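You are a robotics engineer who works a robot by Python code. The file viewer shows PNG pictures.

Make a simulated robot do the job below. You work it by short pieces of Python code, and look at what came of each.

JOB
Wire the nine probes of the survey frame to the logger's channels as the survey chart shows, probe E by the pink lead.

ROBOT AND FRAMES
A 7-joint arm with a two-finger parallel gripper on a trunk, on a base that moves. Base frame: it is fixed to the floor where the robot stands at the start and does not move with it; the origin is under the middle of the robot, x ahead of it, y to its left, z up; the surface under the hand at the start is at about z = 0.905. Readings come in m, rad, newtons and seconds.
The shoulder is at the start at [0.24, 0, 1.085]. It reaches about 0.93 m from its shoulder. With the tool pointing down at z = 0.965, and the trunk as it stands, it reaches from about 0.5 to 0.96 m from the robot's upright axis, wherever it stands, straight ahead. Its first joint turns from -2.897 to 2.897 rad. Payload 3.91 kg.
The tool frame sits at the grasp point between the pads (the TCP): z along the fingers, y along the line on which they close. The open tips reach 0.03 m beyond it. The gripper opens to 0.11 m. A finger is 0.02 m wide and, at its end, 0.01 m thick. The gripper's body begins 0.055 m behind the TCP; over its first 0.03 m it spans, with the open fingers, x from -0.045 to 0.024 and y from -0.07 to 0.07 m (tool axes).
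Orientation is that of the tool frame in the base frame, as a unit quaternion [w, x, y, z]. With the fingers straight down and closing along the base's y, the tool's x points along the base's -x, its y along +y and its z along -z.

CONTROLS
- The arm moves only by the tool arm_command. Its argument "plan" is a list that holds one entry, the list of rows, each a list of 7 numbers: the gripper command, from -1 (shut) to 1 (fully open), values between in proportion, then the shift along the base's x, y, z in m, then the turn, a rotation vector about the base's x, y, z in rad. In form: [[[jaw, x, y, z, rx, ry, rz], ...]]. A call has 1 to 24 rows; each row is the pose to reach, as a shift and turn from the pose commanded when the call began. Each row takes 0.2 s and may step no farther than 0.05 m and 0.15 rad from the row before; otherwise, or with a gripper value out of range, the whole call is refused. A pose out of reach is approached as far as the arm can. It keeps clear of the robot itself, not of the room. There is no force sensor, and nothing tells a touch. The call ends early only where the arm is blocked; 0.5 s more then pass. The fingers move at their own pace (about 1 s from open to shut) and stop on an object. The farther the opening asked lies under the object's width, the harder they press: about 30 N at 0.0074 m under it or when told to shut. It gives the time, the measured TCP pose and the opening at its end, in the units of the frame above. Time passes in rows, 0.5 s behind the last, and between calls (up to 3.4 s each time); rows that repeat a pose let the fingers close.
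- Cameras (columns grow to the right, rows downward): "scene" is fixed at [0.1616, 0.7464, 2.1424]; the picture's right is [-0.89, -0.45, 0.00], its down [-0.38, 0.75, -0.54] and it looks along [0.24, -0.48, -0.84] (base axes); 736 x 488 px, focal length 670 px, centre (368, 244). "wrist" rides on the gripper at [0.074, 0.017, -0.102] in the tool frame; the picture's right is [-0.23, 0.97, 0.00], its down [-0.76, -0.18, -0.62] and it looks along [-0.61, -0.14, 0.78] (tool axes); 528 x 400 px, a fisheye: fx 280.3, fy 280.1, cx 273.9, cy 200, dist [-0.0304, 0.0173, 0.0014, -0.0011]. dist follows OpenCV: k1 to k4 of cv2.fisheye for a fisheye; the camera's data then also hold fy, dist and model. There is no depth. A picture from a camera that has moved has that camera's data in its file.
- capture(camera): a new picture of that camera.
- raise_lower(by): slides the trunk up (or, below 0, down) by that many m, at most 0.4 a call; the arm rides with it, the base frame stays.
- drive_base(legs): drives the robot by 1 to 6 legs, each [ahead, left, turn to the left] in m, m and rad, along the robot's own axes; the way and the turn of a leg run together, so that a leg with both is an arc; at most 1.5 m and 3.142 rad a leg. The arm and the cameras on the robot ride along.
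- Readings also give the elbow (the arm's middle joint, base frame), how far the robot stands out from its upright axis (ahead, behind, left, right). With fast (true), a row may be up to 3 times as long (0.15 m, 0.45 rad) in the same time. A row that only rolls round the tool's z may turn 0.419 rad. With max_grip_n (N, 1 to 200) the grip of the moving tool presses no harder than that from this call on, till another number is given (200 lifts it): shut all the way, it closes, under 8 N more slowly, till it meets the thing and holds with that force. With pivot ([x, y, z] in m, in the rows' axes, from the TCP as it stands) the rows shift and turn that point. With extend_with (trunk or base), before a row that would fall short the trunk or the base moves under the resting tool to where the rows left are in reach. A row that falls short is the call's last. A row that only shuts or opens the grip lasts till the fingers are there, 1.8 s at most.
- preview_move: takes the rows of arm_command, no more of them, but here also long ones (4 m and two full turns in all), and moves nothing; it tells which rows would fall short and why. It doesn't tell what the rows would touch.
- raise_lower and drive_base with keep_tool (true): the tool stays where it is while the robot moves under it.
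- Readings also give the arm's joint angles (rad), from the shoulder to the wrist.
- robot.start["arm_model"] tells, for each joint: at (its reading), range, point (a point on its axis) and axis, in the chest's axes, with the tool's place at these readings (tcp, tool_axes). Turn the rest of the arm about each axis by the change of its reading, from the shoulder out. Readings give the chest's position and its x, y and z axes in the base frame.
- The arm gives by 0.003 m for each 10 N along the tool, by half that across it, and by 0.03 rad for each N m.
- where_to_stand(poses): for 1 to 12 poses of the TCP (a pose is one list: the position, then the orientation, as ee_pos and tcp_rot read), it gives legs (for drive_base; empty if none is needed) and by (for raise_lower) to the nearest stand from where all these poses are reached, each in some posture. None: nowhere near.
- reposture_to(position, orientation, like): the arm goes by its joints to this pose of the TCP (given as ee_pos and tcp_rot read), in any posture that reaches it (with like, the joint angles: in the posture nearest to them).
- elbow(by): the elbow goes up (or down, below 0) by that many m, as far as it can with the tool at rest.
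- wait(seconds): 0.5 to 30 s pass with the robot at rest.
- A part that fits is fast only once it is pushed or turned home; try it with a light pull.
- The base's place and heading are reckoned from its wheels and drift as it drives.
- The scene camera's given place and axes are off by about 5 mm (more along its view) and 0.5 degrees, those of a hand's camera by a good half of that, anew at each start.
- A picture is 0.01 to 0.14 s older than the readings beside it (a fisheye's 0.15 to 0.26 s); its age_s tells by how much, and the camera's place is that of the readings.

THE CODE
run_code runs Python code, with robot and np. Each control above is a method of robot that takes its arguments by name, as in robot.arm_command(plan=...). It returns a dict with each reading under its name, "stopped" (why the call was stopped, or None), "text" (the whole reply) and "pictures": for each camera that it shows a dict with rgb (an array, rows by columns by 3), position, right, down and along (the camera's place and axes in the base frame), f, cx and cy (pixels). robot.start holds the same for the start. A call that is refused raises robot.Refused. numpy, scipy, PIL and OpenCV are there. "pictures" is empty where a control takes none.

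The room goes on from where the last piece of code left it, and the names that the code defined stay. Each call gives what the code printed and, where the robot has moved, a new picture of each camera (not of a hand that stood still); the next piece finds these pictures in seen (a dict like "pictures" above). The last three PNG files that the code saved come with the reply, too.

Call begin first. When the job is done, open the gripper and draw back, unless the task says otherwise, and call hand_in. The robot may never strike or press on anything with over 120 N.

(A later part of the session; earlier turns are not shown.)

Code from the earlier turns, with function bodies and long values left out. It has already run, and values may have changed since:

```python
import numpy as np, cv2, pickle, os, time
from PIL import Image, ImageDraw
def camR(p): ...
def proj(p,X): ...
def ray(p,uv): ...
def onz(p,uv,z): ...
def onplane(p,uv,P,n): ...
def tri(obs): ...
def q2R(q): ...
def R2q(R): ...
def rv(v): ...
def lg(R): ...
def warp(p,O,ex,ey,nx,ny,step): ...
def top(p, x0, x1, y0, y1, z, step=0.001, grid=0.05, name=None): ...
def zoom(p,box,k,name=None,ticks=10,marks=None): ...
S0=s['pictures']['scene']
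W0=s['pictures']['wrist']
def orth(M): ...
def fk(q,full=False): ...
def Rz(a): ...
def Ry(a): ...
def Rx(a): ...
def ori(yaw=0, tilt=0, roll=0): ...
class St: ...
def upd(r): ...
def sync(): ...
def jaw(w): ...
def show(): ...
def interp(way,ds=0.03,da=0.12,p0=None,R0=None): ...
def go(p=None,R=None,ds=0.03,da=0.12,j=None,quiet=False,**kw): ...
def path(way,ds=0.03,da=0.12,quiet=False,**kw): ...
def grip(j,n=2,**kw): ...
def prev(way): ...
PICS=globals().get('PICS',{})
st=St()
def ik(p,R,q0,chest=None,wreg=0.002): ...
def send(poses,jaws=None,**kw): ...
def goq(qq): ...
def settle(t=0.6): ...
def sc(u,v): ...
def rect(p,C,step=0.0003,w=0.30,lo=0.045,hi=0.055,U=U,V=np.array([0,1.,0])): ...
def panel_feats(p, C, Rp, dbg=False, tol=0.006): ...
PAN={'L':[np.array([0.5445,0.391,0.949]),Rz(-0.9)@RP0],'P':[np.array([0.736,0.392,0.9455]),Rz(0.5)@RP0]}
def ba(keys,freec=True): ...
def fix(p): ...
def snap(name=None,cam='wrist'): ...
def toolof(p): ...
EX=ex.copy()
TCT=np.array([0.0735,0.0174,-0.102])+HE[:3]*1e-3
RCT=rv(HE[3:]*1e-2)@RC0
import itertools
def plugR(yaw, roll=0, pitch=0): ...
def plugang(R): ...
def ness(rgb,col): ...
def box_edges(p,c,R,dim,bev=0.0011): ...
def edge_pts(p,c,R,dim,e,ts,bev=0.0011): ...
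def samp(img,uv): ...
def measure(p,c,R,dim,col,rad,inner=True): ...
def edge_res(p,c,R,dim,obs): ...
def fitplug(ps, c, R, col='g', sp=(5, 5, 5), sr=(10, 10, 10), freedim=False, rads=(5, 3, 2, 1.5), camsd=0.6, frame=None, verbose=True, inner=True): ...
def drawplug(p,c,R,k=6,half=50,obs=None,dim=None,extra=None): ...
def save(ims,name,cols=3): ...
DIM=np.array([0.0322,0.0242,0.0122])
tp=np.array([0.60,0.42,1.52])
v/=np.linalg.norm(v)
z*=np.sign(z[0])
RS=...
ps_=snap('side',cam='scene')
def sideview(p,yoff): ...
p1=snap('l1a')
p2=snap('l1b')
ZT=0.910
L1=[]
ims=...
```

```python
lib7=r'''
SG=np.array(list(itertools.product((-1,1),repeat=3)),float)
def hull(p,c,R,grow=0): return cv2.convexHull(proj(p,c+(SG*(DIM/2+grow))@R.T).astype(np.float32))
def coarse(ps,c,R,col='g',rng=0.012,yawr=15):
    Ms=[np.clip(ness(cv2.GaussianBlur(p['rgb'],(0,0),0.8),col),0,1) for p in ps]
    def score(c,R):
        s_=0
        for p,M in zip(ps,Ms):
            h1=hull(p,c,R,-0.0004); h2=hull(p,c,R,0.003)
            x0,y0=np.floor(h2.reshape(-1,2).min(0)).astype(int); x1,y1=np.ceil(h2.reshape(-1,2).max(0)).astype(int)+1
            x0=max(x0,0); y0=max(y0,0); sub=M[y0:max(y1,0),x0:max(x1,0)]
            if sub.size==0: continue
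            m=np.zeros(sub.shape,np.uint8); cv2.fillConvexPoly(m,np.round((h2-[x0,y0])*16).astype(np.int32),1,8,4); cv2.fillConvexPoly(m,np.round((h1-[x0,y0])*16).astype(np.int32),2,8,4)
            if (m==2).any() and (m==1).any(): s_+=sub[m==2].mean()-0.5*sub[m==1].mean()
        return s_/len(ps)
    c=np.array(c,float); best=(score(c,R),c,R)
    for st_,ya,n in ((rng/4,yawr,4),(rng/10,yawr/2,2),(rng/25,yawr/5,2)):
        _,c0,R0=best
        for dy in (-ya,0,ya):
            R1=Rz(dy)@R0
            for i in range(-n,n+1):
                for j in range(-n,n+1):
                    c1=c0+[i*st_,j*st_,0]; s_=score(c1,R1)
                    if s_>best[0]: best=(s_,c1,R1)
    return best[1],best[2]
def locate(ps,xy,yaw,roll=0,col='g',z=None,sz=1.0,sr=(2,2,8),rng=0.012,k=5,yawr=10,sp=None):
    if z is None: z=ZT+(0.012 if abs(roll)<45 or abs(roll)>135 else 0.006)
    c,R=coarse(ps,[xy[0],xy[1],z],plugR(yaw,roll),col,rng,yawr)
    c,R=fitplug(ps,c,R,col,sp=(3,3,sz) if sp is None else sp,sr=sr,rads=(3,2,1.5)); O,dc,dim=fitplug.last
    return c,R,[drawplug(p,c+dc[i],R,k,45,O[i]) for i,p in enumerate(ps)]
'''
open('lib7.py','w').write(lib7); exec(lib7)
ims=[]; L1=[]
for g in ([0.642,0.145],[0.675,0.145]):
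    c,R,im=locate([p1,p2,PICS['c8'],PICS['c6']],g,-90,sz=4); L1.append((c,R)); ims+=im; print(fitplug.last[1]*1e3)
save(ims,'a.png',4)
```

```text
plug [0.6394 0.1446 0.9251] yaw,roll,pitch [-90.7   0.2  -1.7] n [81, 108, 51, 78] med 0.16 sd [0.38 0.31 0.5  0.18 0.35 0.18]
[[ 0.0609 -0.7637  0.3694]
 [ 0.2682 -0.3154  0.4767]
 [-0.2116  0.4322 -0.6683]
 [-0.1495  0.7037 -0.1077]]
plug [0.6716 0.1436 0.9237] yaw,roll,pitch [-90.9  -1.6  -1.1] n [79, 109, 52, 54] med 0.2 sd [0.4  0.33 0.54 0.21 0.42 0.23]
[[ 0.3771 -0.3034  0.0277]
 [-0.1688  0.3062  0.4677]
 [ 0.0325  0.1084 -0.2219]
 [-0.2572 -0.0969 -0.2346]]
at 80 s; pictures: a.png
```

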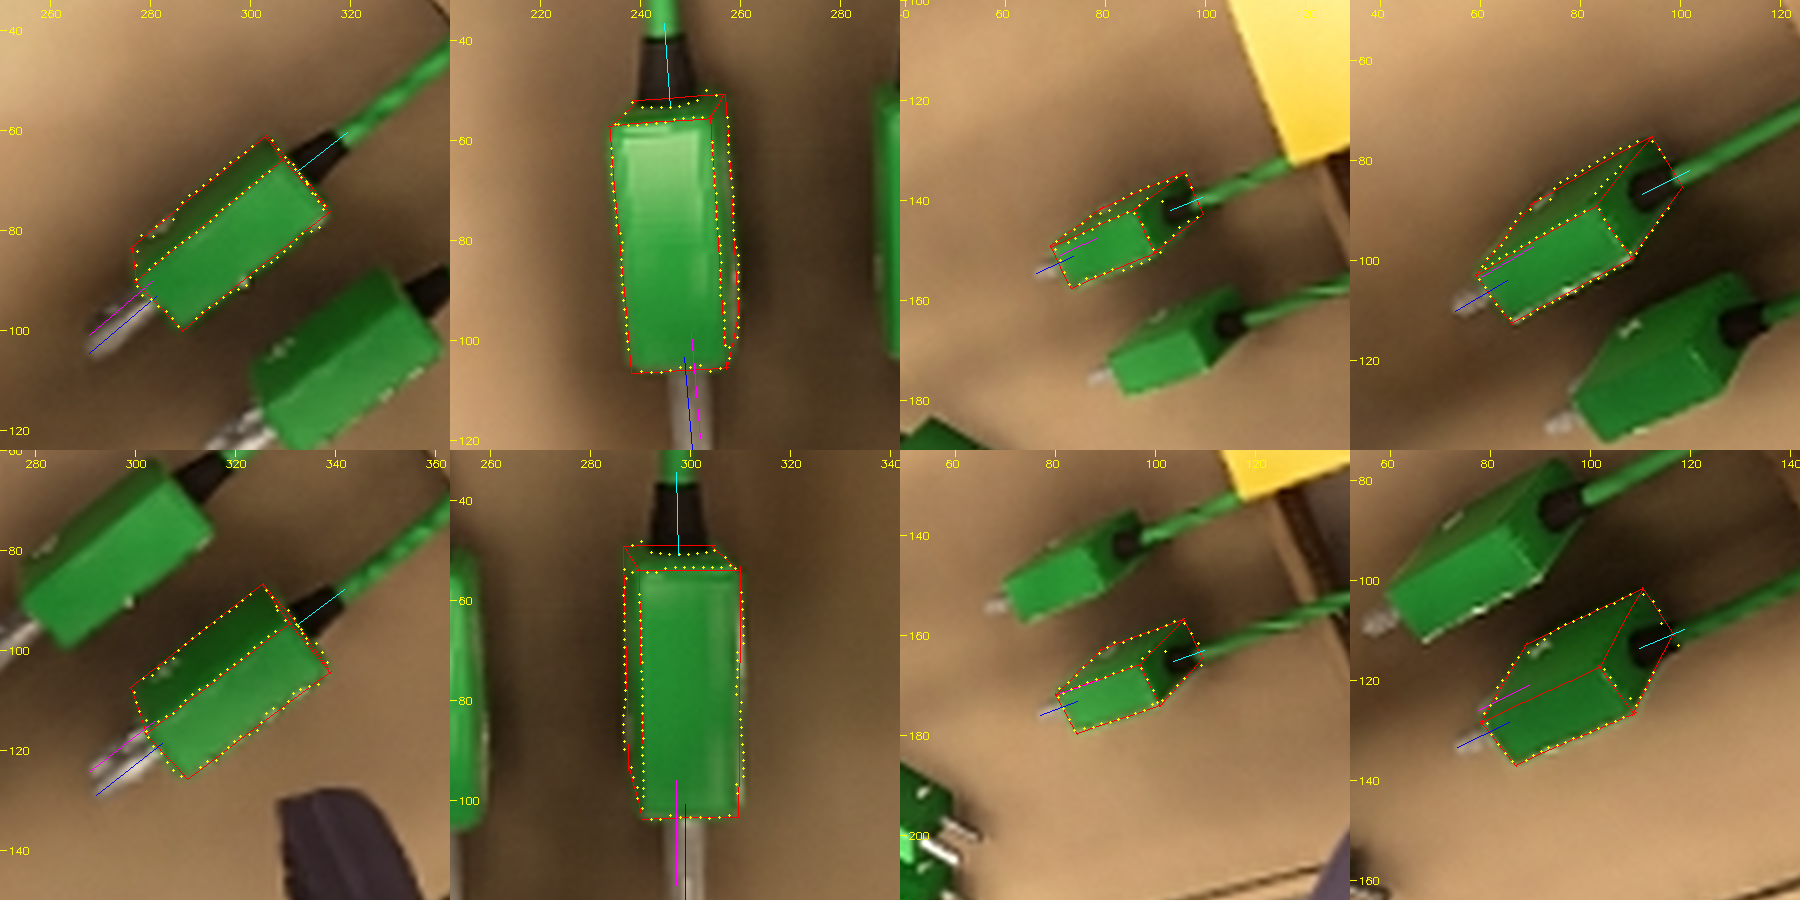

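```python
ZT=0.9115
print('logger top corners',onz(PICS['c8'],[[117,131],[451,70],[104,83],[447,12]],0.9755))
print(tri([(PICS['c8'],[117,131]),(PICS['c6'],[88,73]),(PICS['b1'],[237.5,186])]))
lib8=r'''
def boxpts(x0,x1,y0,y1,z0,z1,s=0.006):
    g=[np.linspace(a,b,max(2,int(np.ceil(abs(b-a)/s))+1)) for a,b in ((x0,x1),(y0,y1),(z0,z1))]
    P=np.array(np.meshgrid(*g,indexing='ij')).reshape(3,-1).T
    m=np.zeros(len(P),bool)
    for i in range(3): m|=(P[:,i]==g[i][0])|(P[:,i]==g[i][-1])
    return P[m]
def cyl(r,z0,z1): return np.array([[r*np.cos(a),r*np.sin(a),z] for a in np.linspace(0,2*np.pi,28,endpoint=False) for z in np.arange(z0,z1+1e-6,0.008)])
def handpts(w):
    h=w/2; d={}
    d['finger']=np.vstack([boxpts(-.01,.01,s*h,s*(h+.01),.003,.03,.003) for s in(1,-1)]+[boxpts(-.01,.01,s*h,s*(h+.016),-.04,.003,.004) for s in (1,-1)]+[boxpts(-.013,.013,s*h,s*(h+.02),-.055,-.04) for s in (1,-1)])
    d['body']=np.vstack([boxpts(-.024,.024,-.066,.066,-.1,-.055),boxpts(-.045,-.024,-.05,.05,-.092,-.055)])
    d['wrist']=np.vstack([cyl(.035,-.175,-.1),cyl(.048,-.245,-.17)])
    d['cam']=TCT+boxpts(-.018,.018,-.015,.015,-.024,0.001)@RCT.T
    return d
def sdbox(P,c,R,h):
    q=np.abs((P-c)@R)-h; return np.linalg.norm(np.maximum(q,0),axis=1)+np.minimum(q.max(1),0)
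def sdaab(P,x0,x1,y0,y1,z0,z1): return sdbox(P,np.array([x0+x1,y0+y1,z0+z1])/2,np.eye(3),np.array([x1-x0,y1-y0,z1-z0])/2)
def sdseg(P,a,b,r):
    a=np.array(a);b=np.array(b); t=np.clip((P-a)@(b-a)/((b-a)@(b-a)),0,1); return np.linalg.norm(P-a-t[:,None]*(b-a),axis=1)-r
def env(P,skip=()):
    d={}
    d['table']=sdaab(P,.463,.957,-.427,.552,.3,.9065)
    d['tray']=sdaab(P,.475,.752,-.383,.207,.9,ZT)
    d['rim']=np.min([sdaab(P,*b,.9,ZT+.006) for b in ((.473,.483,-.383,.207),(.744,.754,-.383,.207),(.473,.754,-.385,-.373),(.473,.754,.198,.209))],0)
    d['logger']=np.maximum(sdaab(P,.510,.641,.237,.542,.9,.9765),(P-PAN['L'][0])@PAN['L'][1][:,2])
    d['probe']=np.maximum(sdaab(P,.697,.776,.238,.543,.9,.978),(P-PAN['P'][0])@PAN['P'][1][:,2])
    d['frame']=np.min([sdseg(P,[.799,.261,1.103],[.799,.521,1.103],.005),sdseg(P,[.799,.261,.9],[.799,.261,1.103],.005),sdseg(P,[.799,.521,.9],[.799,.521,1.103],.005),sdaab(P,.792,.806,.254,.268,1.096,1.11),sdaab(P,.792,.806,.514,.528,1.096,1.11),sdaab(P,.803,.94,.254,.528,.9,1.11)],0)
    n=np.array([-0.859,0,0.512]); d['chart']=np.maximum(sdaab(P,.775,.95,-.25,.183,.9,1.168),(P-[.777,0,.905])@n)
    for k,(c,R) in PL.items():
        if k not in skip: d[k]=np.minimum(sdbox(P,c,R,DIM/2),np.minimum(sdseg(P,c,c-R[:,0]*0.024,0.0035),sdbox(P,c+R[:,0]*0.024,R,np.array([.008,.008,.0025]))))
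    return d
def clear(p,R,w,skip=(),thr=0.012,pr=True):
    out=[]
    for part,P in handpts(w).items():
        for k,v in env(p+P@R.T,skip).items():
            if v.min()<thr: out.append((round(v.min()*1e3,1),part,k))
    out.sort()
    if pr: print('clear',[(float(a),b,c) for a,b,c in out])
    return out
def clearpath(way,w,skip=(),thr=0.006):
    best={}
    for p,R in interp(way,0.012,0.1):
        for d,a,b in clear(p,R,w,skip,thr,False): best[a,b]=min(best.get((a,b),99),float(d))
    print('path clear',best); return best
def grasp(c,yaw,alpha,ta,zt,top=False):
    # tip centre ta ahead of the plug's centre, zt above the tray
    R=ori(yaw,alpha,180 if top else 0); tip=np.array([c[0],c[1],zt])+Rz(yaw)@[ta,0,0]
    return tip-0.03*R[:,2],R
def sock(b,i):
    C,R=PAN[b]; return C+R[:,1]*(4-i)*(0.03+EX[0]*1e-3), np.array([-R[:,2],R[:,0],np.cross(-R[:,2],R[:,0])]).T
'''
open('lib8.py','w').write(lib8); exec(lib8)
PL={'1a':L1[0],'1b':L1[1]}
W0f=fix(dict(W0,pos0=W0['position'],R0=camR(W0))); PICS['W0']=W0f
G={'3a':([0.692,0.034],46,['t1','t2']),'3b':([0.717,0.013],46,['t1']),'4a':([0.619,-0.089],99,['t1','t2']),'4b':([0.652,-0.083],97,['t1','W0']),
'5a':([0.515,-0.110],1,['t3','W0']),'5b':([0.516,-0.142],1,['t3','W0']),'6a':([0.516,-0.257],0,['t2','W0']),'6b':([0.514,-0.289],0,['t2','W0']),
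'7a':([0.602,-0.173],-168,['t1','t2']),'7b':([0.608,-0.206],-168,['t1','t2']),'8a':([0.680,-0.204],45,['t1','W0']),'8b':([0.704,-0.227],45,['t1','W0']),
'9a':([0.70,-0.304],152,['t1','W0']),'9b':([0.686,-0.333],152,['t1'])}
ims=[]
for k,(xy,yaw,vs) in G.items():
    print(k,end=' '); c,R,im=locate([PICS[v] for v in vs],xy,yaw,k=3,rng=0.008); PL[k]=(c,R); ims.append(im[0])
save(ims,'a.png',5)
```

```text
logger top corners [[0.6297 0.24   0.9755]
 [0.6376 0.5365 0.9755]
 [0.5837 0.2462 0.9755]
 [0.5872 0.5374 0.9755]]
(array([0.616 , 0.2432, 1.0006]), [array([-17.6,  -4.7]), array([33.5, -2. ]), array([-1.7,  2.7])])
3a plug [0.6832 0.0236 0.9213] yaw,roll,pitch [48.7  1.9 -0.6] n [48, 59] med 0.13 sd [0.95 0.44 0.8  0.4  0.84 0.34]
3b plug [0.709  0.0015 0.9232] yaw,roll,pitch [47.5 -0.1 -0.7] n [38] med 0.13 sd [0.82 0.22 0.92 0.95 1.29 0.87]
4a plug [ 0.6174 -0.0894  0.9222] yaw,roll,pitch [99.9  0.9 -0.2] n [65, 68] med 0.12 sd [0.47 0.5  0.7  0.39 0.6  0.43]
4b plug [ 0.6501 -0.0838  0.9239] yaw,roll,pitch [98.8  1.  -0.2] n [44, 42] med 0.19 sd [0.48 0.59 0.88 0.58 0.78 0.65]
5a plug [ 0.5156 -0.1092  0.9234] yaw,roll,pitch [1.5 1.3 0.7] n [91, 45] med 0.17 sd [0.44 0.44 0.65 0.3  0.53 0.36]
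5b plug [ 0.5166 -0.142   0.9241] yaw,roll,pitch [ 2.   1.3 -0.4] n [85, 45] med 0.23 sd [0.45 0.46 0.68 0.37 0.6  0.45]
6a plug [ 0.5149 -0.2526  0.9229] yaw,roll,pitch [-3.8 -0.4 -0.8] n [88, 48] med 0.11 sd [0.45 0.47 0.68 0.29 0.66 0.38]
6b plug [ 0.5126 -0.2842  0.9235] yaw,roll,pitch [-3.8 -0.2  0.6] n [86, 50] med 0.07 sd [0.45 0.51 0.69 0.32 0.81 0.5 ]
7a plug [ 0.5985 -0.1721  0.923 ] yaw,roll,pitch [-166.5    0.1    4.8] n [35, 34] med 0.15 sd [0.49 0.46 0.91 0.93 0.83 0.38]
7b plug [ 0.6039 -0.204   0.9221] yaw,roll,pitch [-166.3    0.     0.9] n [58, 89] med 0.11 sd [0.47 0.44 0.73 0.27 0.6  0.29]
8a plug [ 0.6742 -0.2042  0.9238] yaw,roll,pitch [48.2 -0.   0.4] n [57, 44] med 0.09 sd [0.51 0.6  0.89 0.51 0.89 0.65]
8b plug [ 0.6981 -0.2259  0.924 ] yaw,roll,pitch [47.8 -0.  -0.2] n [59, 46] med 0.17 sd [0.49 0.67 0.89 0.59 0.82 0.73]
9a plug [ 0.6921 -0.3004  0.9234] yaw,roll,pitch [151.    3.8   1.7] n [51, 37] med 0.13 sd [0.84 0.45 0.93 0.49 1.22 0.46]
9b plug [ 0.6777 -0.3283  0.9237] yaw,roll,pitch [153.9  -0.9   0.4] n [51] med 0.13 sd [0.62 0.23 0.93 0.68 1.23 0.63]
at 80 s; pictures: a.png
```

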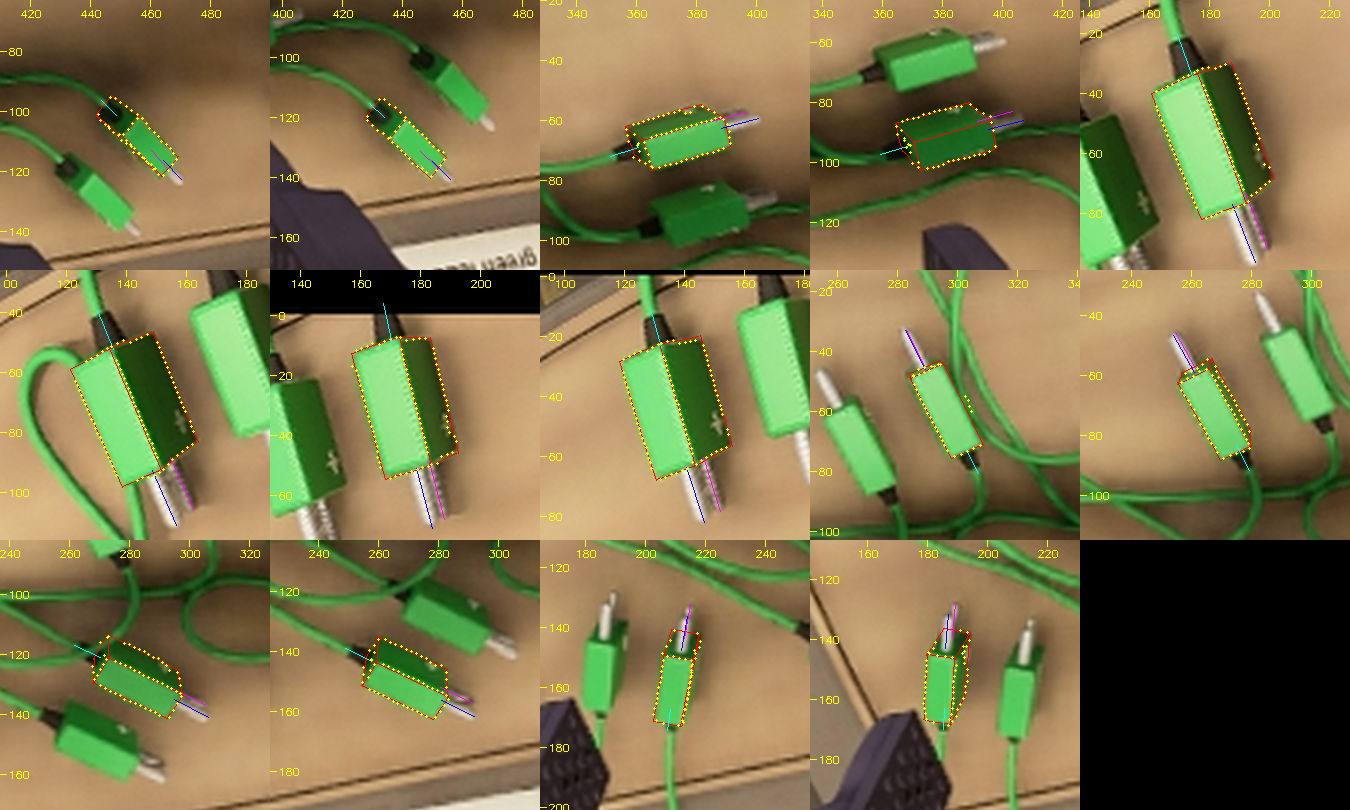

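```python
ims=[]
vs=[PICS[k] for k in ['t4','c0','l1b','g12']]
ca=onz(PICS['t4'],[[288,49]],0.924)[0]; cb=onz(PICS['t4'],[[319,52]],0.924)[0]; print(ca,cb)
c,R=fitplug(vs,ca,plugR(-28,0),'p',sp=(3,3,1),sr=(5,3,8),rads=(5,3,2,1.5)); PL['pa']=(c,R); O,dc,dim=fitplug.last
ims+=[drawplug(p,c+dc[i],R,5,45,O[i]) for i,p in enumerate(vs)]
c,R=fitplug(vs,cb,plugR(-30,50),'p',sp=(3,3,2),sr=(15,3,8),rads=(6,4,3,2,1.5)); PL['pb']=(c,R); O,dc,dim=fitplug.last
ims+=[drawplug(p,c+dc[i],R,5,45,O[i]) for i,p in enumerate(vs)]
save(ims,'a.png',4)
c,R=PL['1a']
gp,gR=grasp(c,-90.5,0,0.002,ZT+0.008)
clear(gp,gR,0.024); print(prev([(gp+[0,0,0.04],gR),(gp,gR)]))
for al in (50,55,57,60):
    clear(*grasp([0.60,0.02],0,al,0.005,ZT+0.013),0.016,skip=['1a'],thr=0.02)
```

```text
[0.5114 0.1077 0.924 ] [0.5174 0.1277 0.924 ]
plug [0.5107 0.1057 0.9248] yaw,roll,pitch [-27.8   2.6  -0.7] n [78, 70, 72, 73] med 0.2 sd [0.31 0.34 0.39 0.28 0.27 0.23]
plug [0.5185 0.1259 0.9194] yaw,roll,pitch [-33.7  87.9   0.3] n [92, 68, 82, 70] med 0.14 sd [0.31 0.33 0.4  0.5  0.36 0.22]
clear [(3.9, 'finger', '1b'), (5.8, 'finger', '1a'), (8.0, 'finger', 'tray')]
every row is in reach
clear [(5.3, 'finger', 'tray'), (10.3, 'finger', 'table')]
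clear [(4.8, 'finger', 'tray'), (9.8, 'finger', 'table'), (17.9, 'body', 'pa'), (17.9, 'cam', 'table'), (18.6, 'cam', 'rim')]
clear [(4.6, 'finger', 'tray'), (9.6, 'finger', 'table'), (13.6, 'cam', 'table'), (15.3, 'body', 'pa'), (16.2, 'cam', 'rim')]
clear [(4.3, 'finger', 'tray'), (8.6, 'cam', 'table'), (9.3, 'finger', 'table'), (11.6, 'body', 'pa'), (14.8, 'cam', 'rim'), (17.3, 'cam', 'tray')]
at 80 s; pictures: scene, wrist, a.png
```

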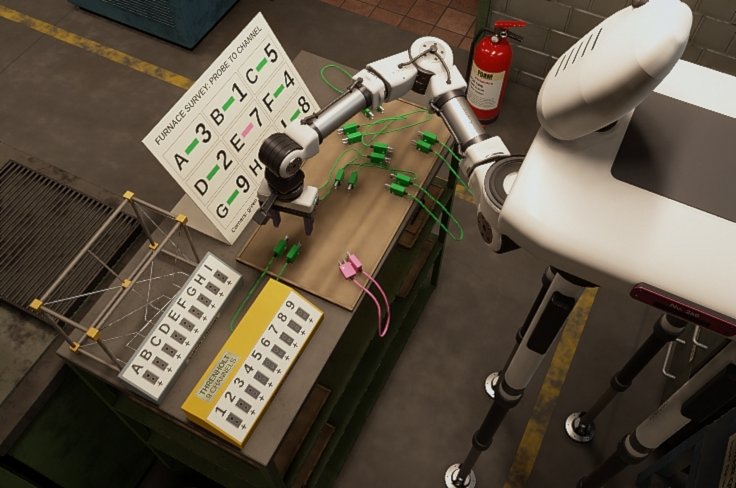

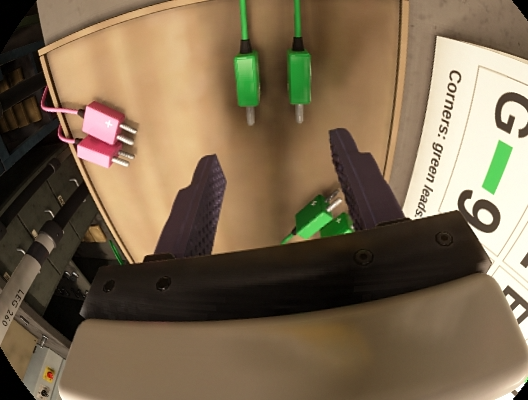

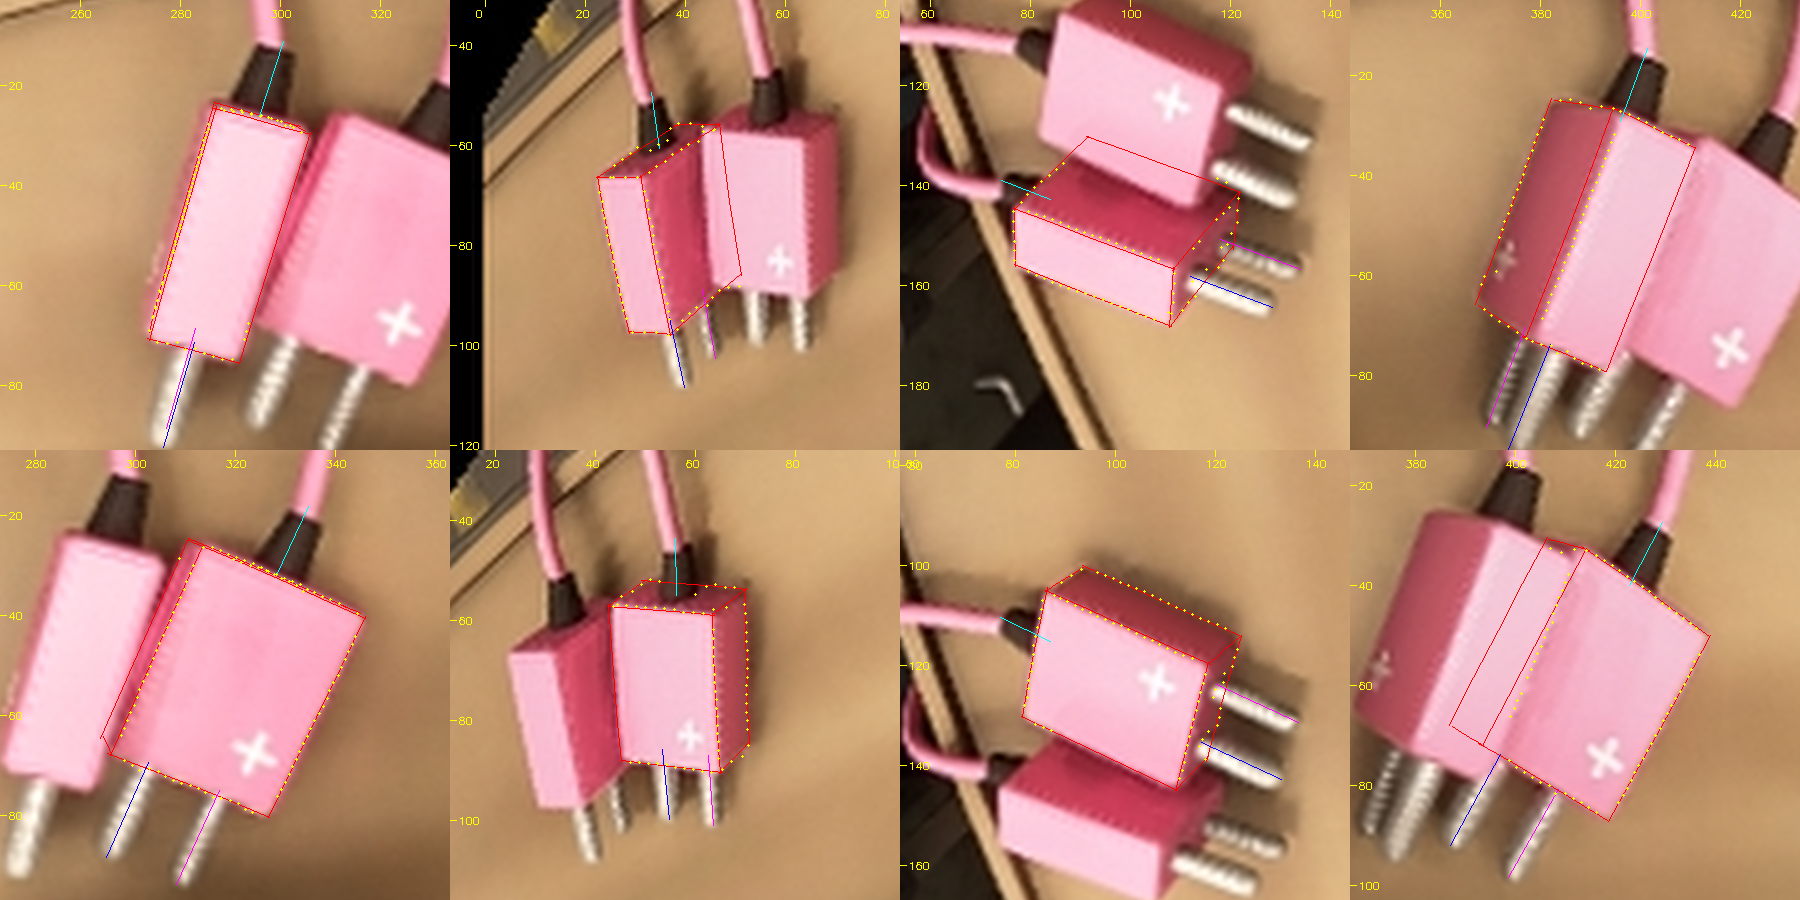

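```python
ZT=0.9125
lib9=r'''
def terr(p):
    # where the tool is by the camera, less where it was told to be
    tp,tR=toolof(p); return tp-p['cp']
def relocate(key,col='g',name=None,k=6,rng=0.004,sz=0.8,extra=[]):
    p=snap(name); c,R=PL[key]; an=plugang(R); roll=90*np.round(an[1]/90)
    c,R,im=locate([p]+extra,c[:2],an[0],roll,col,rng=rng,k=k,yawr=4,sz=sz); PL[key]=(c,R); return p,im[0]
'''
open('lib9.py','w').write(lib9); exec(lib9)
c,R=PL['1a']
gp,gR=grasp(c,-90.5,0,0.002,ZT+0.008)
go(gp+[0,0,0.035],gR,j=jaw(0.022)); settle()
p,im=relocate('1a'); e=terr(p); print(e*1e3)
c,R=PL['1a']; gp,gR=grasp(c,plugang(R)[0],0,0.002,ZT+0.008)
go(gp-e*[1,1,0],gR,ds=0.01); settle(); p=snap()
save([im,drawplug(p,c,R,6,45)],'a.png')
```

```text
t 81.2 p [0.639  0.1441 0.9852] perr [-0.3826  1.4809 -0.3   ] rerr [-0.16  0.   -0.15] w 0.0222 q [ 0.7   1.76 -1.52  2.07  1.76 -1.52  2.95] elb [0.5322, -0.1995, 1.2017] stop None
plug [0.6403 0.1442 0.9256] yaw,roll,pitch [-90.3   0.8  -1.4] n [99] med 0.14 sd [0.26 0.07 0.51 0.23 0.63 0.24]
[0.1548 0.2012 1.6829]
t 82.9 p [0.6397 0.1421 0.9502] perr [-0.4338  0.101  -0.3   ] rerr [-0.16  0.   -0.37] w 0.0222 q [ 0.7   1.72 -1.6   2.08  1.69 -1.48  2.96] elb [0.5336, -0.2028, 1.185] stop None
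at 84 s; pictures: scene, wrist, a.png
```

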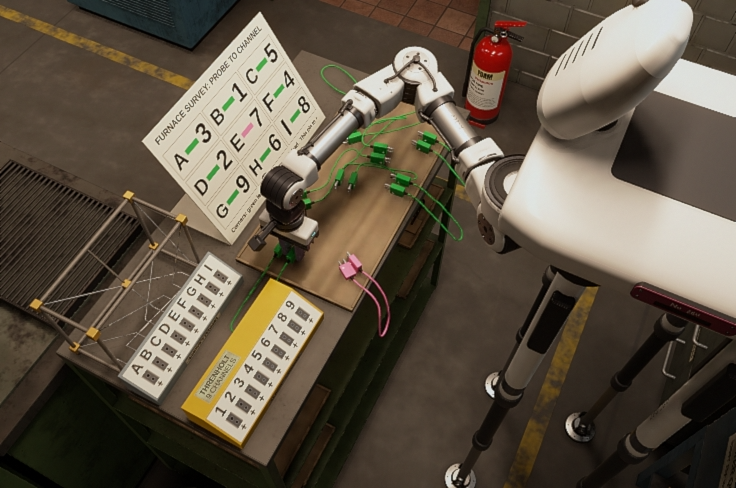

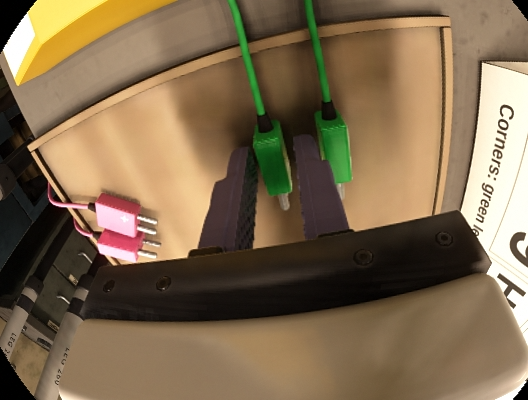

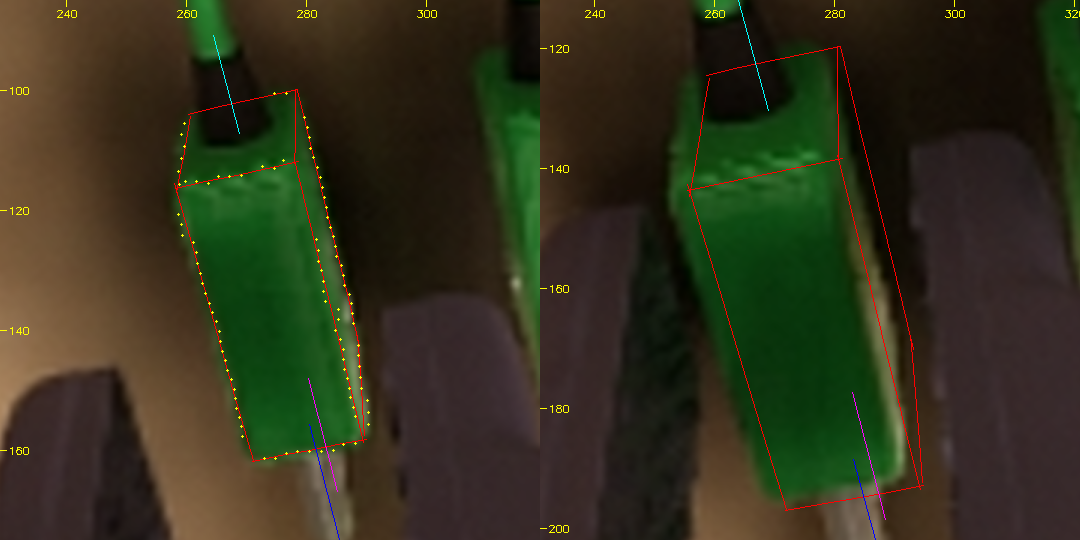

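```python
print(grip(-1,3)); 
hold_rel=(st.cR.T@(PL['1a'][0]-st.cp), st.cR.T@PL['1a'][1])
go(st.cp+[0,0,0.025],ds=0.01)
gp2,gR2=grasp([0.60,0.02],0,0,0.002,ZT+0.008)
path([([0.635,0.09,gp2[2]+0.025],ori(-75,0)),(gp2+[0,0,0.025],gR2)],ds=0.015,da=0.1); settle()
p=snap()
```

```text
0.0119
t 85.7 p [0.6401 0.1411 0.9765] perr [-0.0338 -0.899   1.    ] rerr [ 0.    0.   -0.05] w 0.0119 q [ 0.71  1.74 -1.54  2.07  1.74 -1.52  2.94] elb [0.531, -0.2033, 1.1957] stop None
t 89.7 p [0.6031 0.0202 0.9753] perr [ 1.1  0.2 -0.2] rerr [0.23 0.11 0.23] w 0.0119 q [ 1.09  1.63 -1.46  2.27  1.69 -1.62  1.19] elb [0.4381, -0.3057, 1.1563] stop None
at 90 s; pictures: scene, wrist
```

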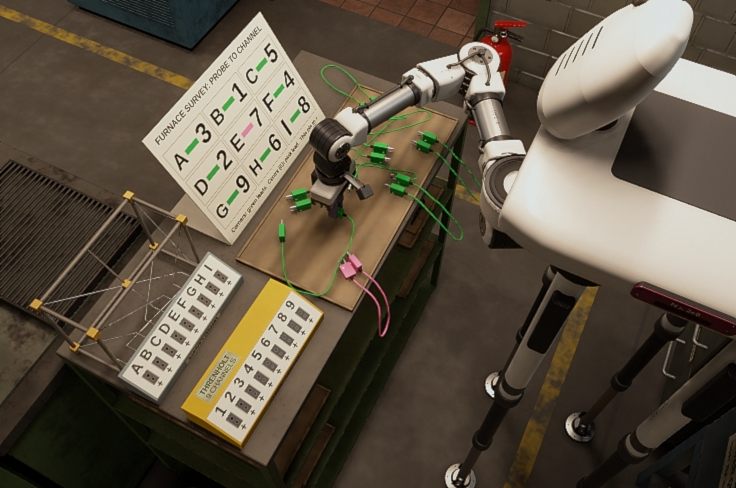

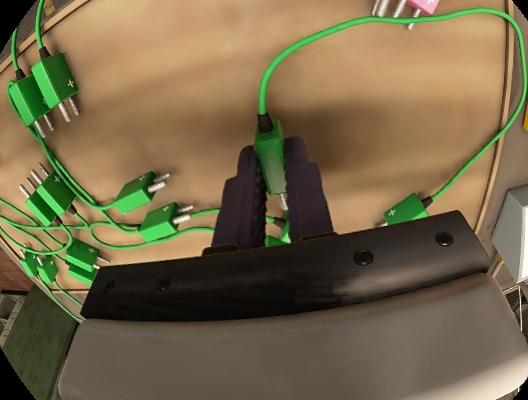

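```python
print(prev([grasp([0.60,0.02],0,57,0.005,ZT+0.013)]))
go(st.cp+[0,0,0.02])
r=robot.drive_base(legs=[[-0.085,0.125,0]],keep_tool=True); print(r['text']); upd(r); show()
```

```text
would fall short: row 1, 2 (row 1: joint 4 at its end (1 is at the shoulder); short by 0.004 m and 0.087 rad; the last pose is in reach with the trunk moved by -0.3 m; with extend_with the robot looks for a place from which the rows are in reach)
t 91.0 p [0.6026 0.0208 0.9951] perr [ 0.6  0.8 -0.4] rerr [0.23 0.11 0.11] w 0.0119 q [ 1.08  1.65 -1.41  2.26  1.74 -1.65  1.2 ] elb [0.4385, -0.2984, 1.1671] stop None
clock: 94.1
ee_pos: [0.6031, 0.0204, 0.995]
tcp_rot: [0.0, -0.001, 1.0, 0.001]
width: 0.0119
joint angles: [1.126, 1.646, -1.414, 2.211, 1.73, -1.649, 1.098]
elbow: [0.4111, -0.2835, 1.1615]
trunk travel left (down, up): [-0.648, 0.034]
robot x, y, heading: [-0.0192, 0.0283, -0.002]
stands out: [0.669, 0.34, 0.34, 0.372]
chest position: [0.1229, 0.0259, 1.1334]
chest axes: [[1.0, 0.0001, 0.0], [-0.0001, 1.0, 0.0], [0.0, 0.0, 1.0]]
stopped in leg 1: the robot was blocked (the scanner: something stands in the base's way); the commanded pose is now the measured one
t 94.1 p [0.6031 0.0204 0.995 ] perr [ 1.1  0.4 -0.5] rerr [0.11 0.   0.11] w 0.0119 q [ 1.13  1.65 -1.41  2.21  1.73 -1.65  1.1 ] elb [0.4111, -0.2835, 1.1615] stop stopped in leg 1: the robot was blocked (the scanner: something stands in the base's way); the commanded pose is now the measured one
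at 94 s; pictures: scene, wrist
```

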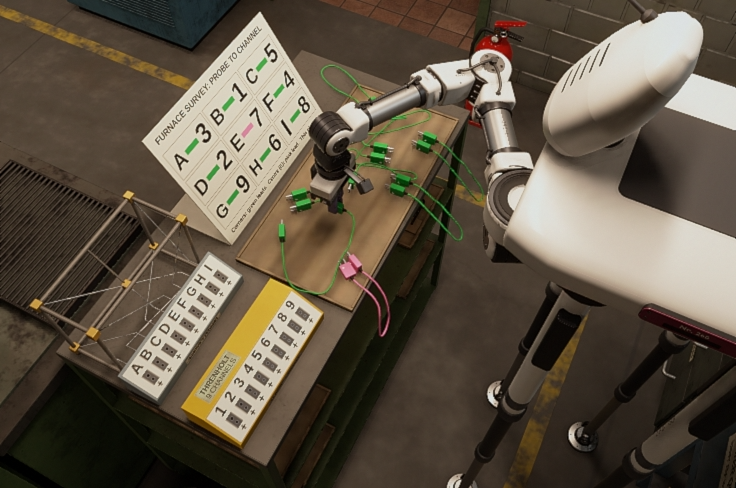

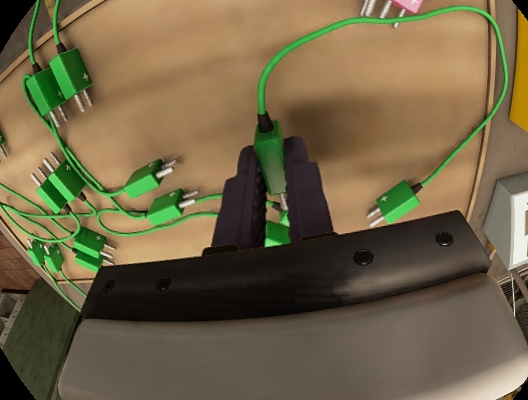

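```python
sync()
S=seen['scene']
print(onz(S,[[494,391],[582,436],[461,480],[700,450],[650,440]],0.03))
im=zoom(S,(420,280,736,488),4,ticks=20); im=(255*(im/255.)**0.55).astype(np.uint8); Image.fromarray(im).save('a.png')
```

```text
[[ 0.143  -0.1306  0.03  ]
 [-0.1585 -0.1176  0.03  ]
 [ 0.1306  0.1799  0.03  ]
 [-0.5005 -0.2417  0.03  ]
 [-0.3533 -0.2021  0.03  ]]
at 94 s; pictures: a.png
```

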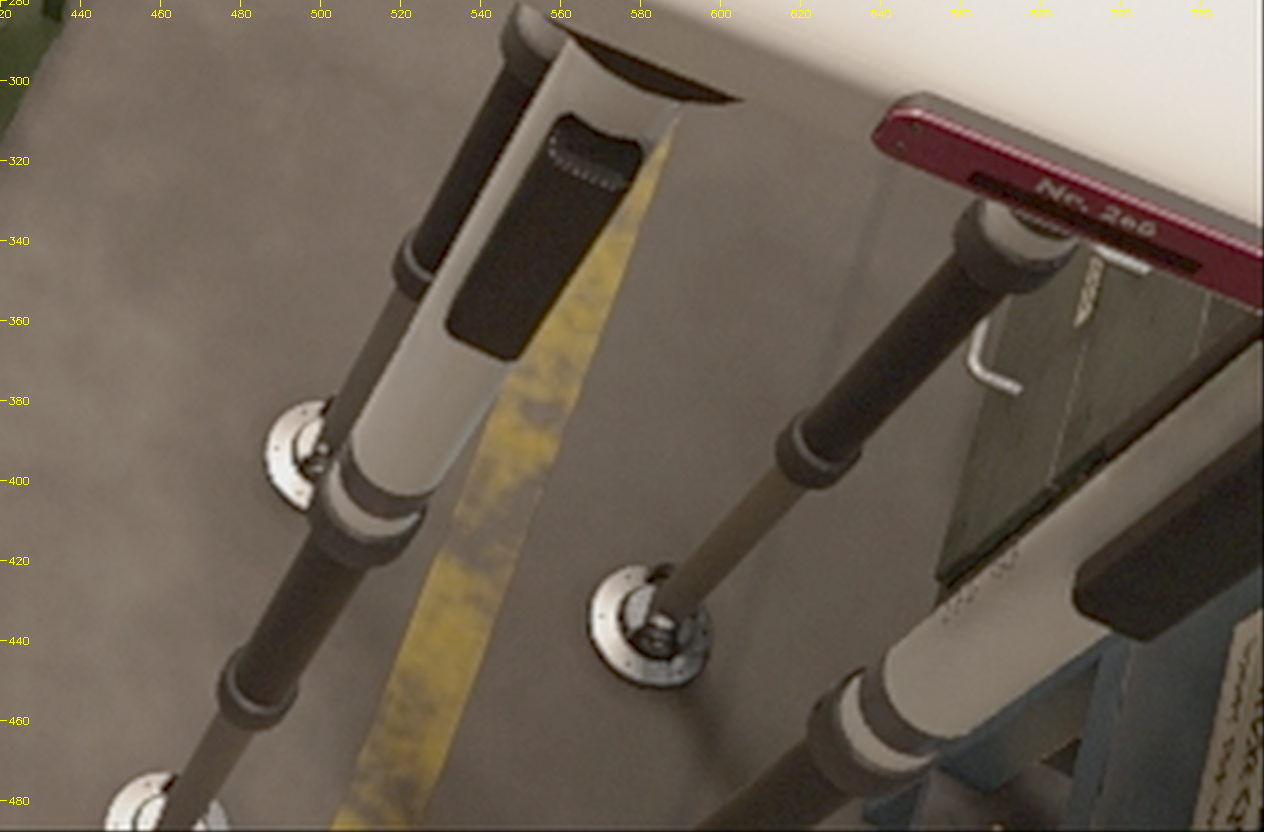

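```python
r=robot.drive_base(legs=[[0.012,0.19,0]],keep_tool=True); print(r['text']); upd(r); show()
```

```text
clock: 98.3
ee_pos: [0.6021, 0.0196, 0.994]
tcp_rot: [0.0, -0.001, 1.0, 0.001]
width: 0.0119
joint angles: [1.29, 1.641, -1.395, 2.199, 1.735, -1.67, 0.923]
elbow: [0.3594, -0.244, 1.1607]
trunk travel left (down, up): [-0.642, 0.04]
robot x, y, heading: [-0.01, 0.088, -0.0]
stands out: [0.667, 0.34, 0.34, 0.402]
chest position: [0.1261, 0.0902, 1.1271]
chest axes: [[1.0, -0.0007, 0.0], [0.0007, 1.0, 0.0], [0.0, 0.0, 1.0]]
stopped in leg 1: the robot was blocked (the scanner: something stands in the base's way); the commanded pose is now the measured one
t 98.3 p [0.6021 0.0196 0.994 ] perr [-1.  -0.8 -1. ] rerr [0. 0. 0.] w 0.0119 q [ 1.29  1.64 -1.4   2.2   1.74 -1.67  0.92] elb [0.3594, -0.244, 1.1607] stop stopped in leg 1: the robot was blocked (the scanner: something stands in the base's way); the commanded pose is now the measured one
at 98 s; pictures: scene, wrist
```

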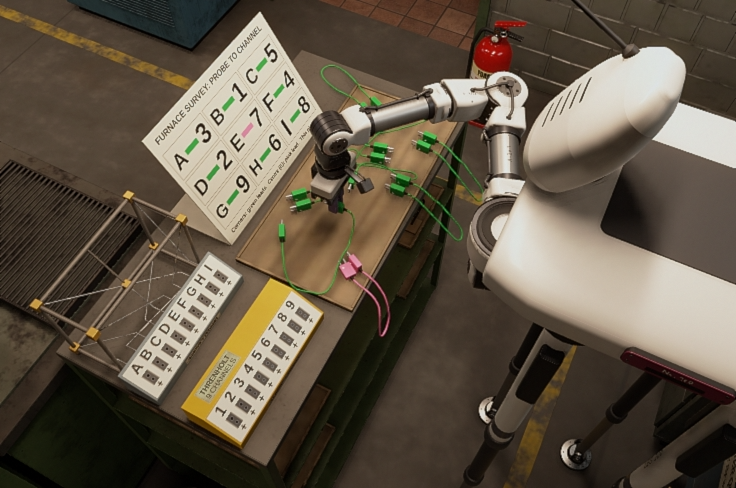

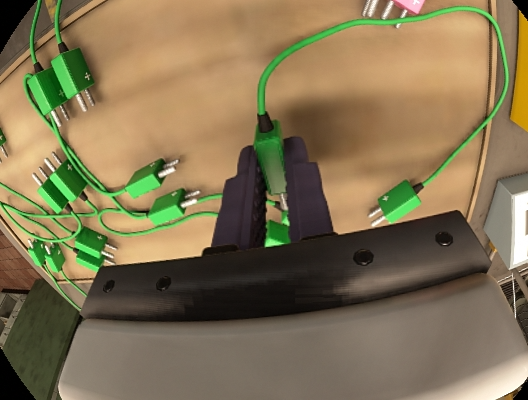

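```python
sync()
r=robot.raise_lower(by=0.035,keep_tool=True); upd(r); show(); print(st.chest)
ga=grasp([0.595,0.0],30,0,0.002,ZT+0.008); gb=grasp([0.595,0.0],30,57,0.005,ZT+0.013)
print(prev([(ga[0]+[0,0,0.03],ga[1]),ga,gb])); clear(*gb,0.016,skip=['1a'],thr=0.02)
```

```text
t 99.5 p [0.603  0.0188 0.9949] perr [ 0.9 -0.8  0.9] rerr [0.11 0.11 0.  ] w 0.0119 q [ 1.29  1.6  -1.47  2.22  1.65 -1.63  0.92] elb [0.3573, -0.2478, 1.1755] stop None
[0.1265 0.09   1.1615]
every row is in reach
clear [(4.6, 'finger', 'tray'), (5.5, 'cam', 'rim'), (9.0, 'cam', 'tray'), (10.5, 'cam', 'table'), (10.6, 'finger', 'table')]
at 99 s; pictures: scene, wrist
```

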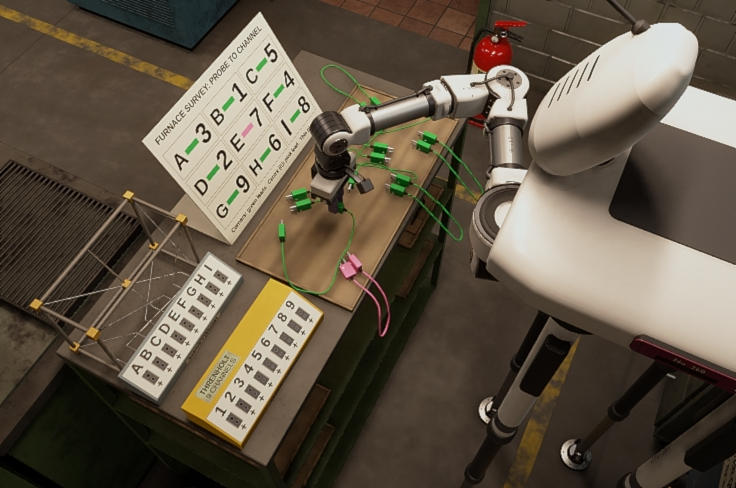

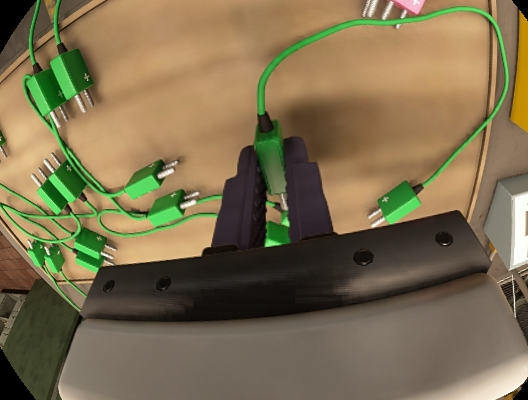

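```python
p=snap()
for k in ['5a','4a','4b']:
    c0,R0=PL[k]; c,R,_=locate([p],c0[:2],plugang(R0)[0],z=c0[2],sz=0.3); print(k,(c-c0)*1e3)
ga=grasp([0.585,0.0],30,0,0.002,ZT+0.008); gb=grasp([0.585,0.0],30,56,0.005,ZT+0.013)
clear(*gb,0.016,skip=['1a'],thr=0.02)
go(ga[0]+[0,0,0.02],ga[1],ds=0.015); go(ga[0]+[0,0,0.0005],ga[1],ds=0.007); settle(); pA=snap()
print(grip(jaw(0.017),2)); settle(); pB=snap()
save([zoom(pA,(225,85,325,225),6),zoom(pB,(225,85,325,225),6)],'a.png')
```

```text
plug [ 0.5155 -0.1109  0.9235] yaw,roll,pitch [ 2.3  0.1 -0.3] n [87] med 0.08 sd [0.08 0.23 0.28 0.46 0.48 0.57]
5a [-0.0293 -1.7581  0.0707]
plug [ 0.6199 -0.0916  0.9224] yaw,roll,pitch [99.2  1.1  1. ] n [81] med 0.13 sd [0.28 0.13 0.29 0.4  0.62 0.34]
4a [ 2.5002 -2.2667  0.2032]
plug [ 0.6509 -0.085   0.924 ] yaw,roll,pitch [98.9  0.5  0.5] n [76] med 0.1 sd [0.26 0.16 0.28 0.44 0.62 0.42]
4b [ 0.7456 -1.1491  0.1034]
clear [(4.7, 'finger', 'tray'), (10.7, 'finger', 'table'), (14.7, 'cam', 'table'), (15.6, 'cam', 'rim'), (19.1, 'cam', 'tray')]
t 100.8 p [ 0.5877 -0.0001  0.9721] perr [ 0.9679 -1.1     1.6   ] rerr [0.33 0.09 0.13] w 0.0119 q [ 1.37  1.55 -1.52  2.26  1.59 -1.62  0.36] elb [0.3331, -0.2567, 1.1578] stop None
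t 101.8 p [0.5858 0.0008 0.9519] perr [-0.9321 -0.2     0.9   ] rerr [0.3  0.2  0.02] w 0.0119 q [ 1.38  1.52 -1.56  2.26  1.54 -1.6   0.36] elb [0.3312, -0.2555, 1.1454] stop None
0.0172
at 104 s; pictures: scene, wrist, a.png
```

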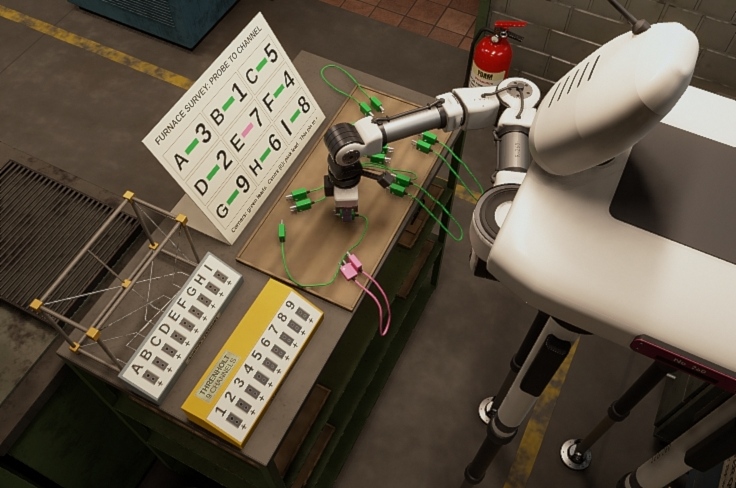

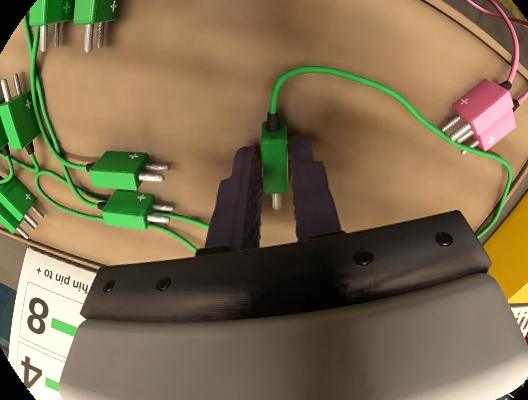

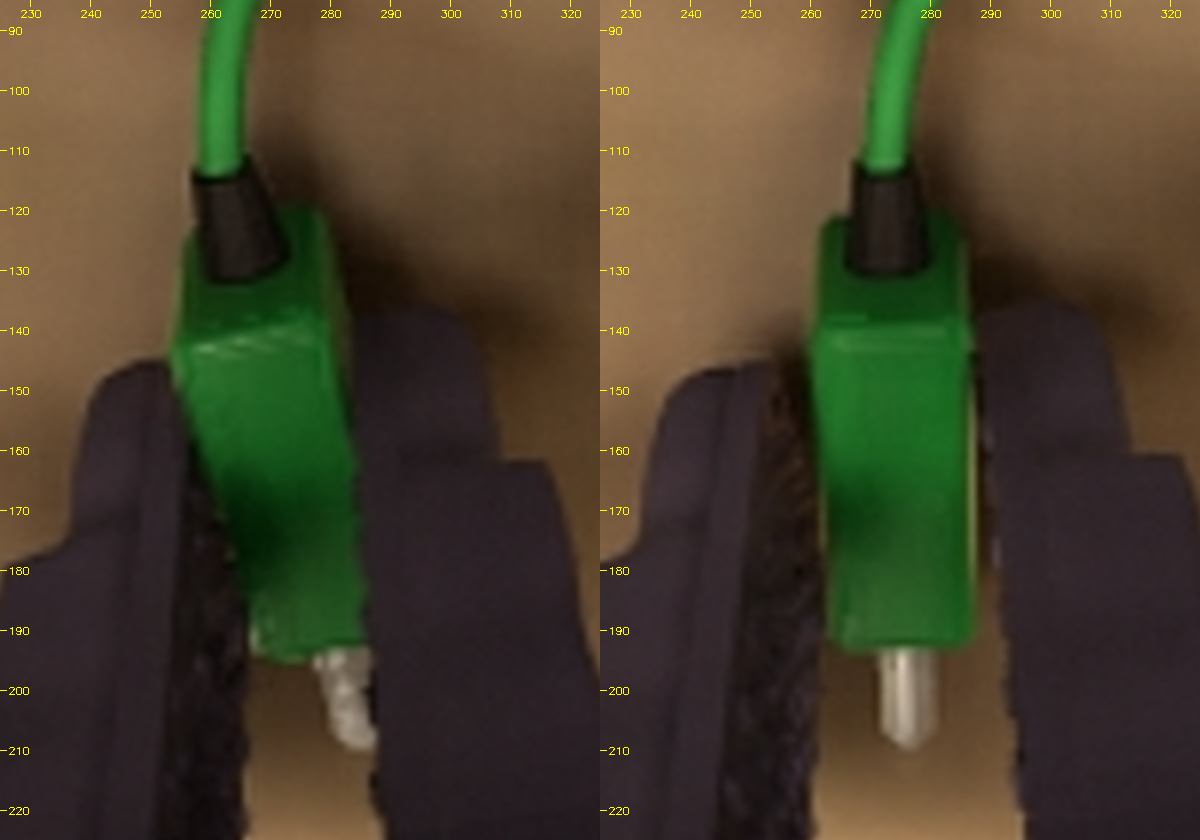

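```python
def tipway(pa,Ra,pb,Rb,n):
    ta=pa+0.03*Ra[:,2]; tb=pb+0.03*Rb[:,2]; w=lg(Rb@Ra.T); out=[]
    for i in range(1,n+1):
        R=rv(w*i/n)@Ra; out.append((ta+(tb-ta)*i/n-0.03*R[:,2],R))
    return out
send(tipway(st.cp,st.cR,gb[0],gb[1],12)); show(); settle(); pA=snap()
print(grip(-1,3)); settle(); pB=snap('h1')
save([zoom(pA,(225,105,325,245),6),zoom(pB,(225,105,325,245),6)],'a.png')
```

```text
t 107.5 p [ 0.5685 -0.011   0.9437] perr [ 0.7089 -1.0644  1.4242] rerr [ 0.08 -0.19  0.07] w 0.0172 q [ 2.04  1.46 -1.92  2.52  1.23 -0.48 -0.02] elb [0.094, -0.2429, 1.11] stop None
0.012
at 110 s; pictures: scene, wrist, a.png
```

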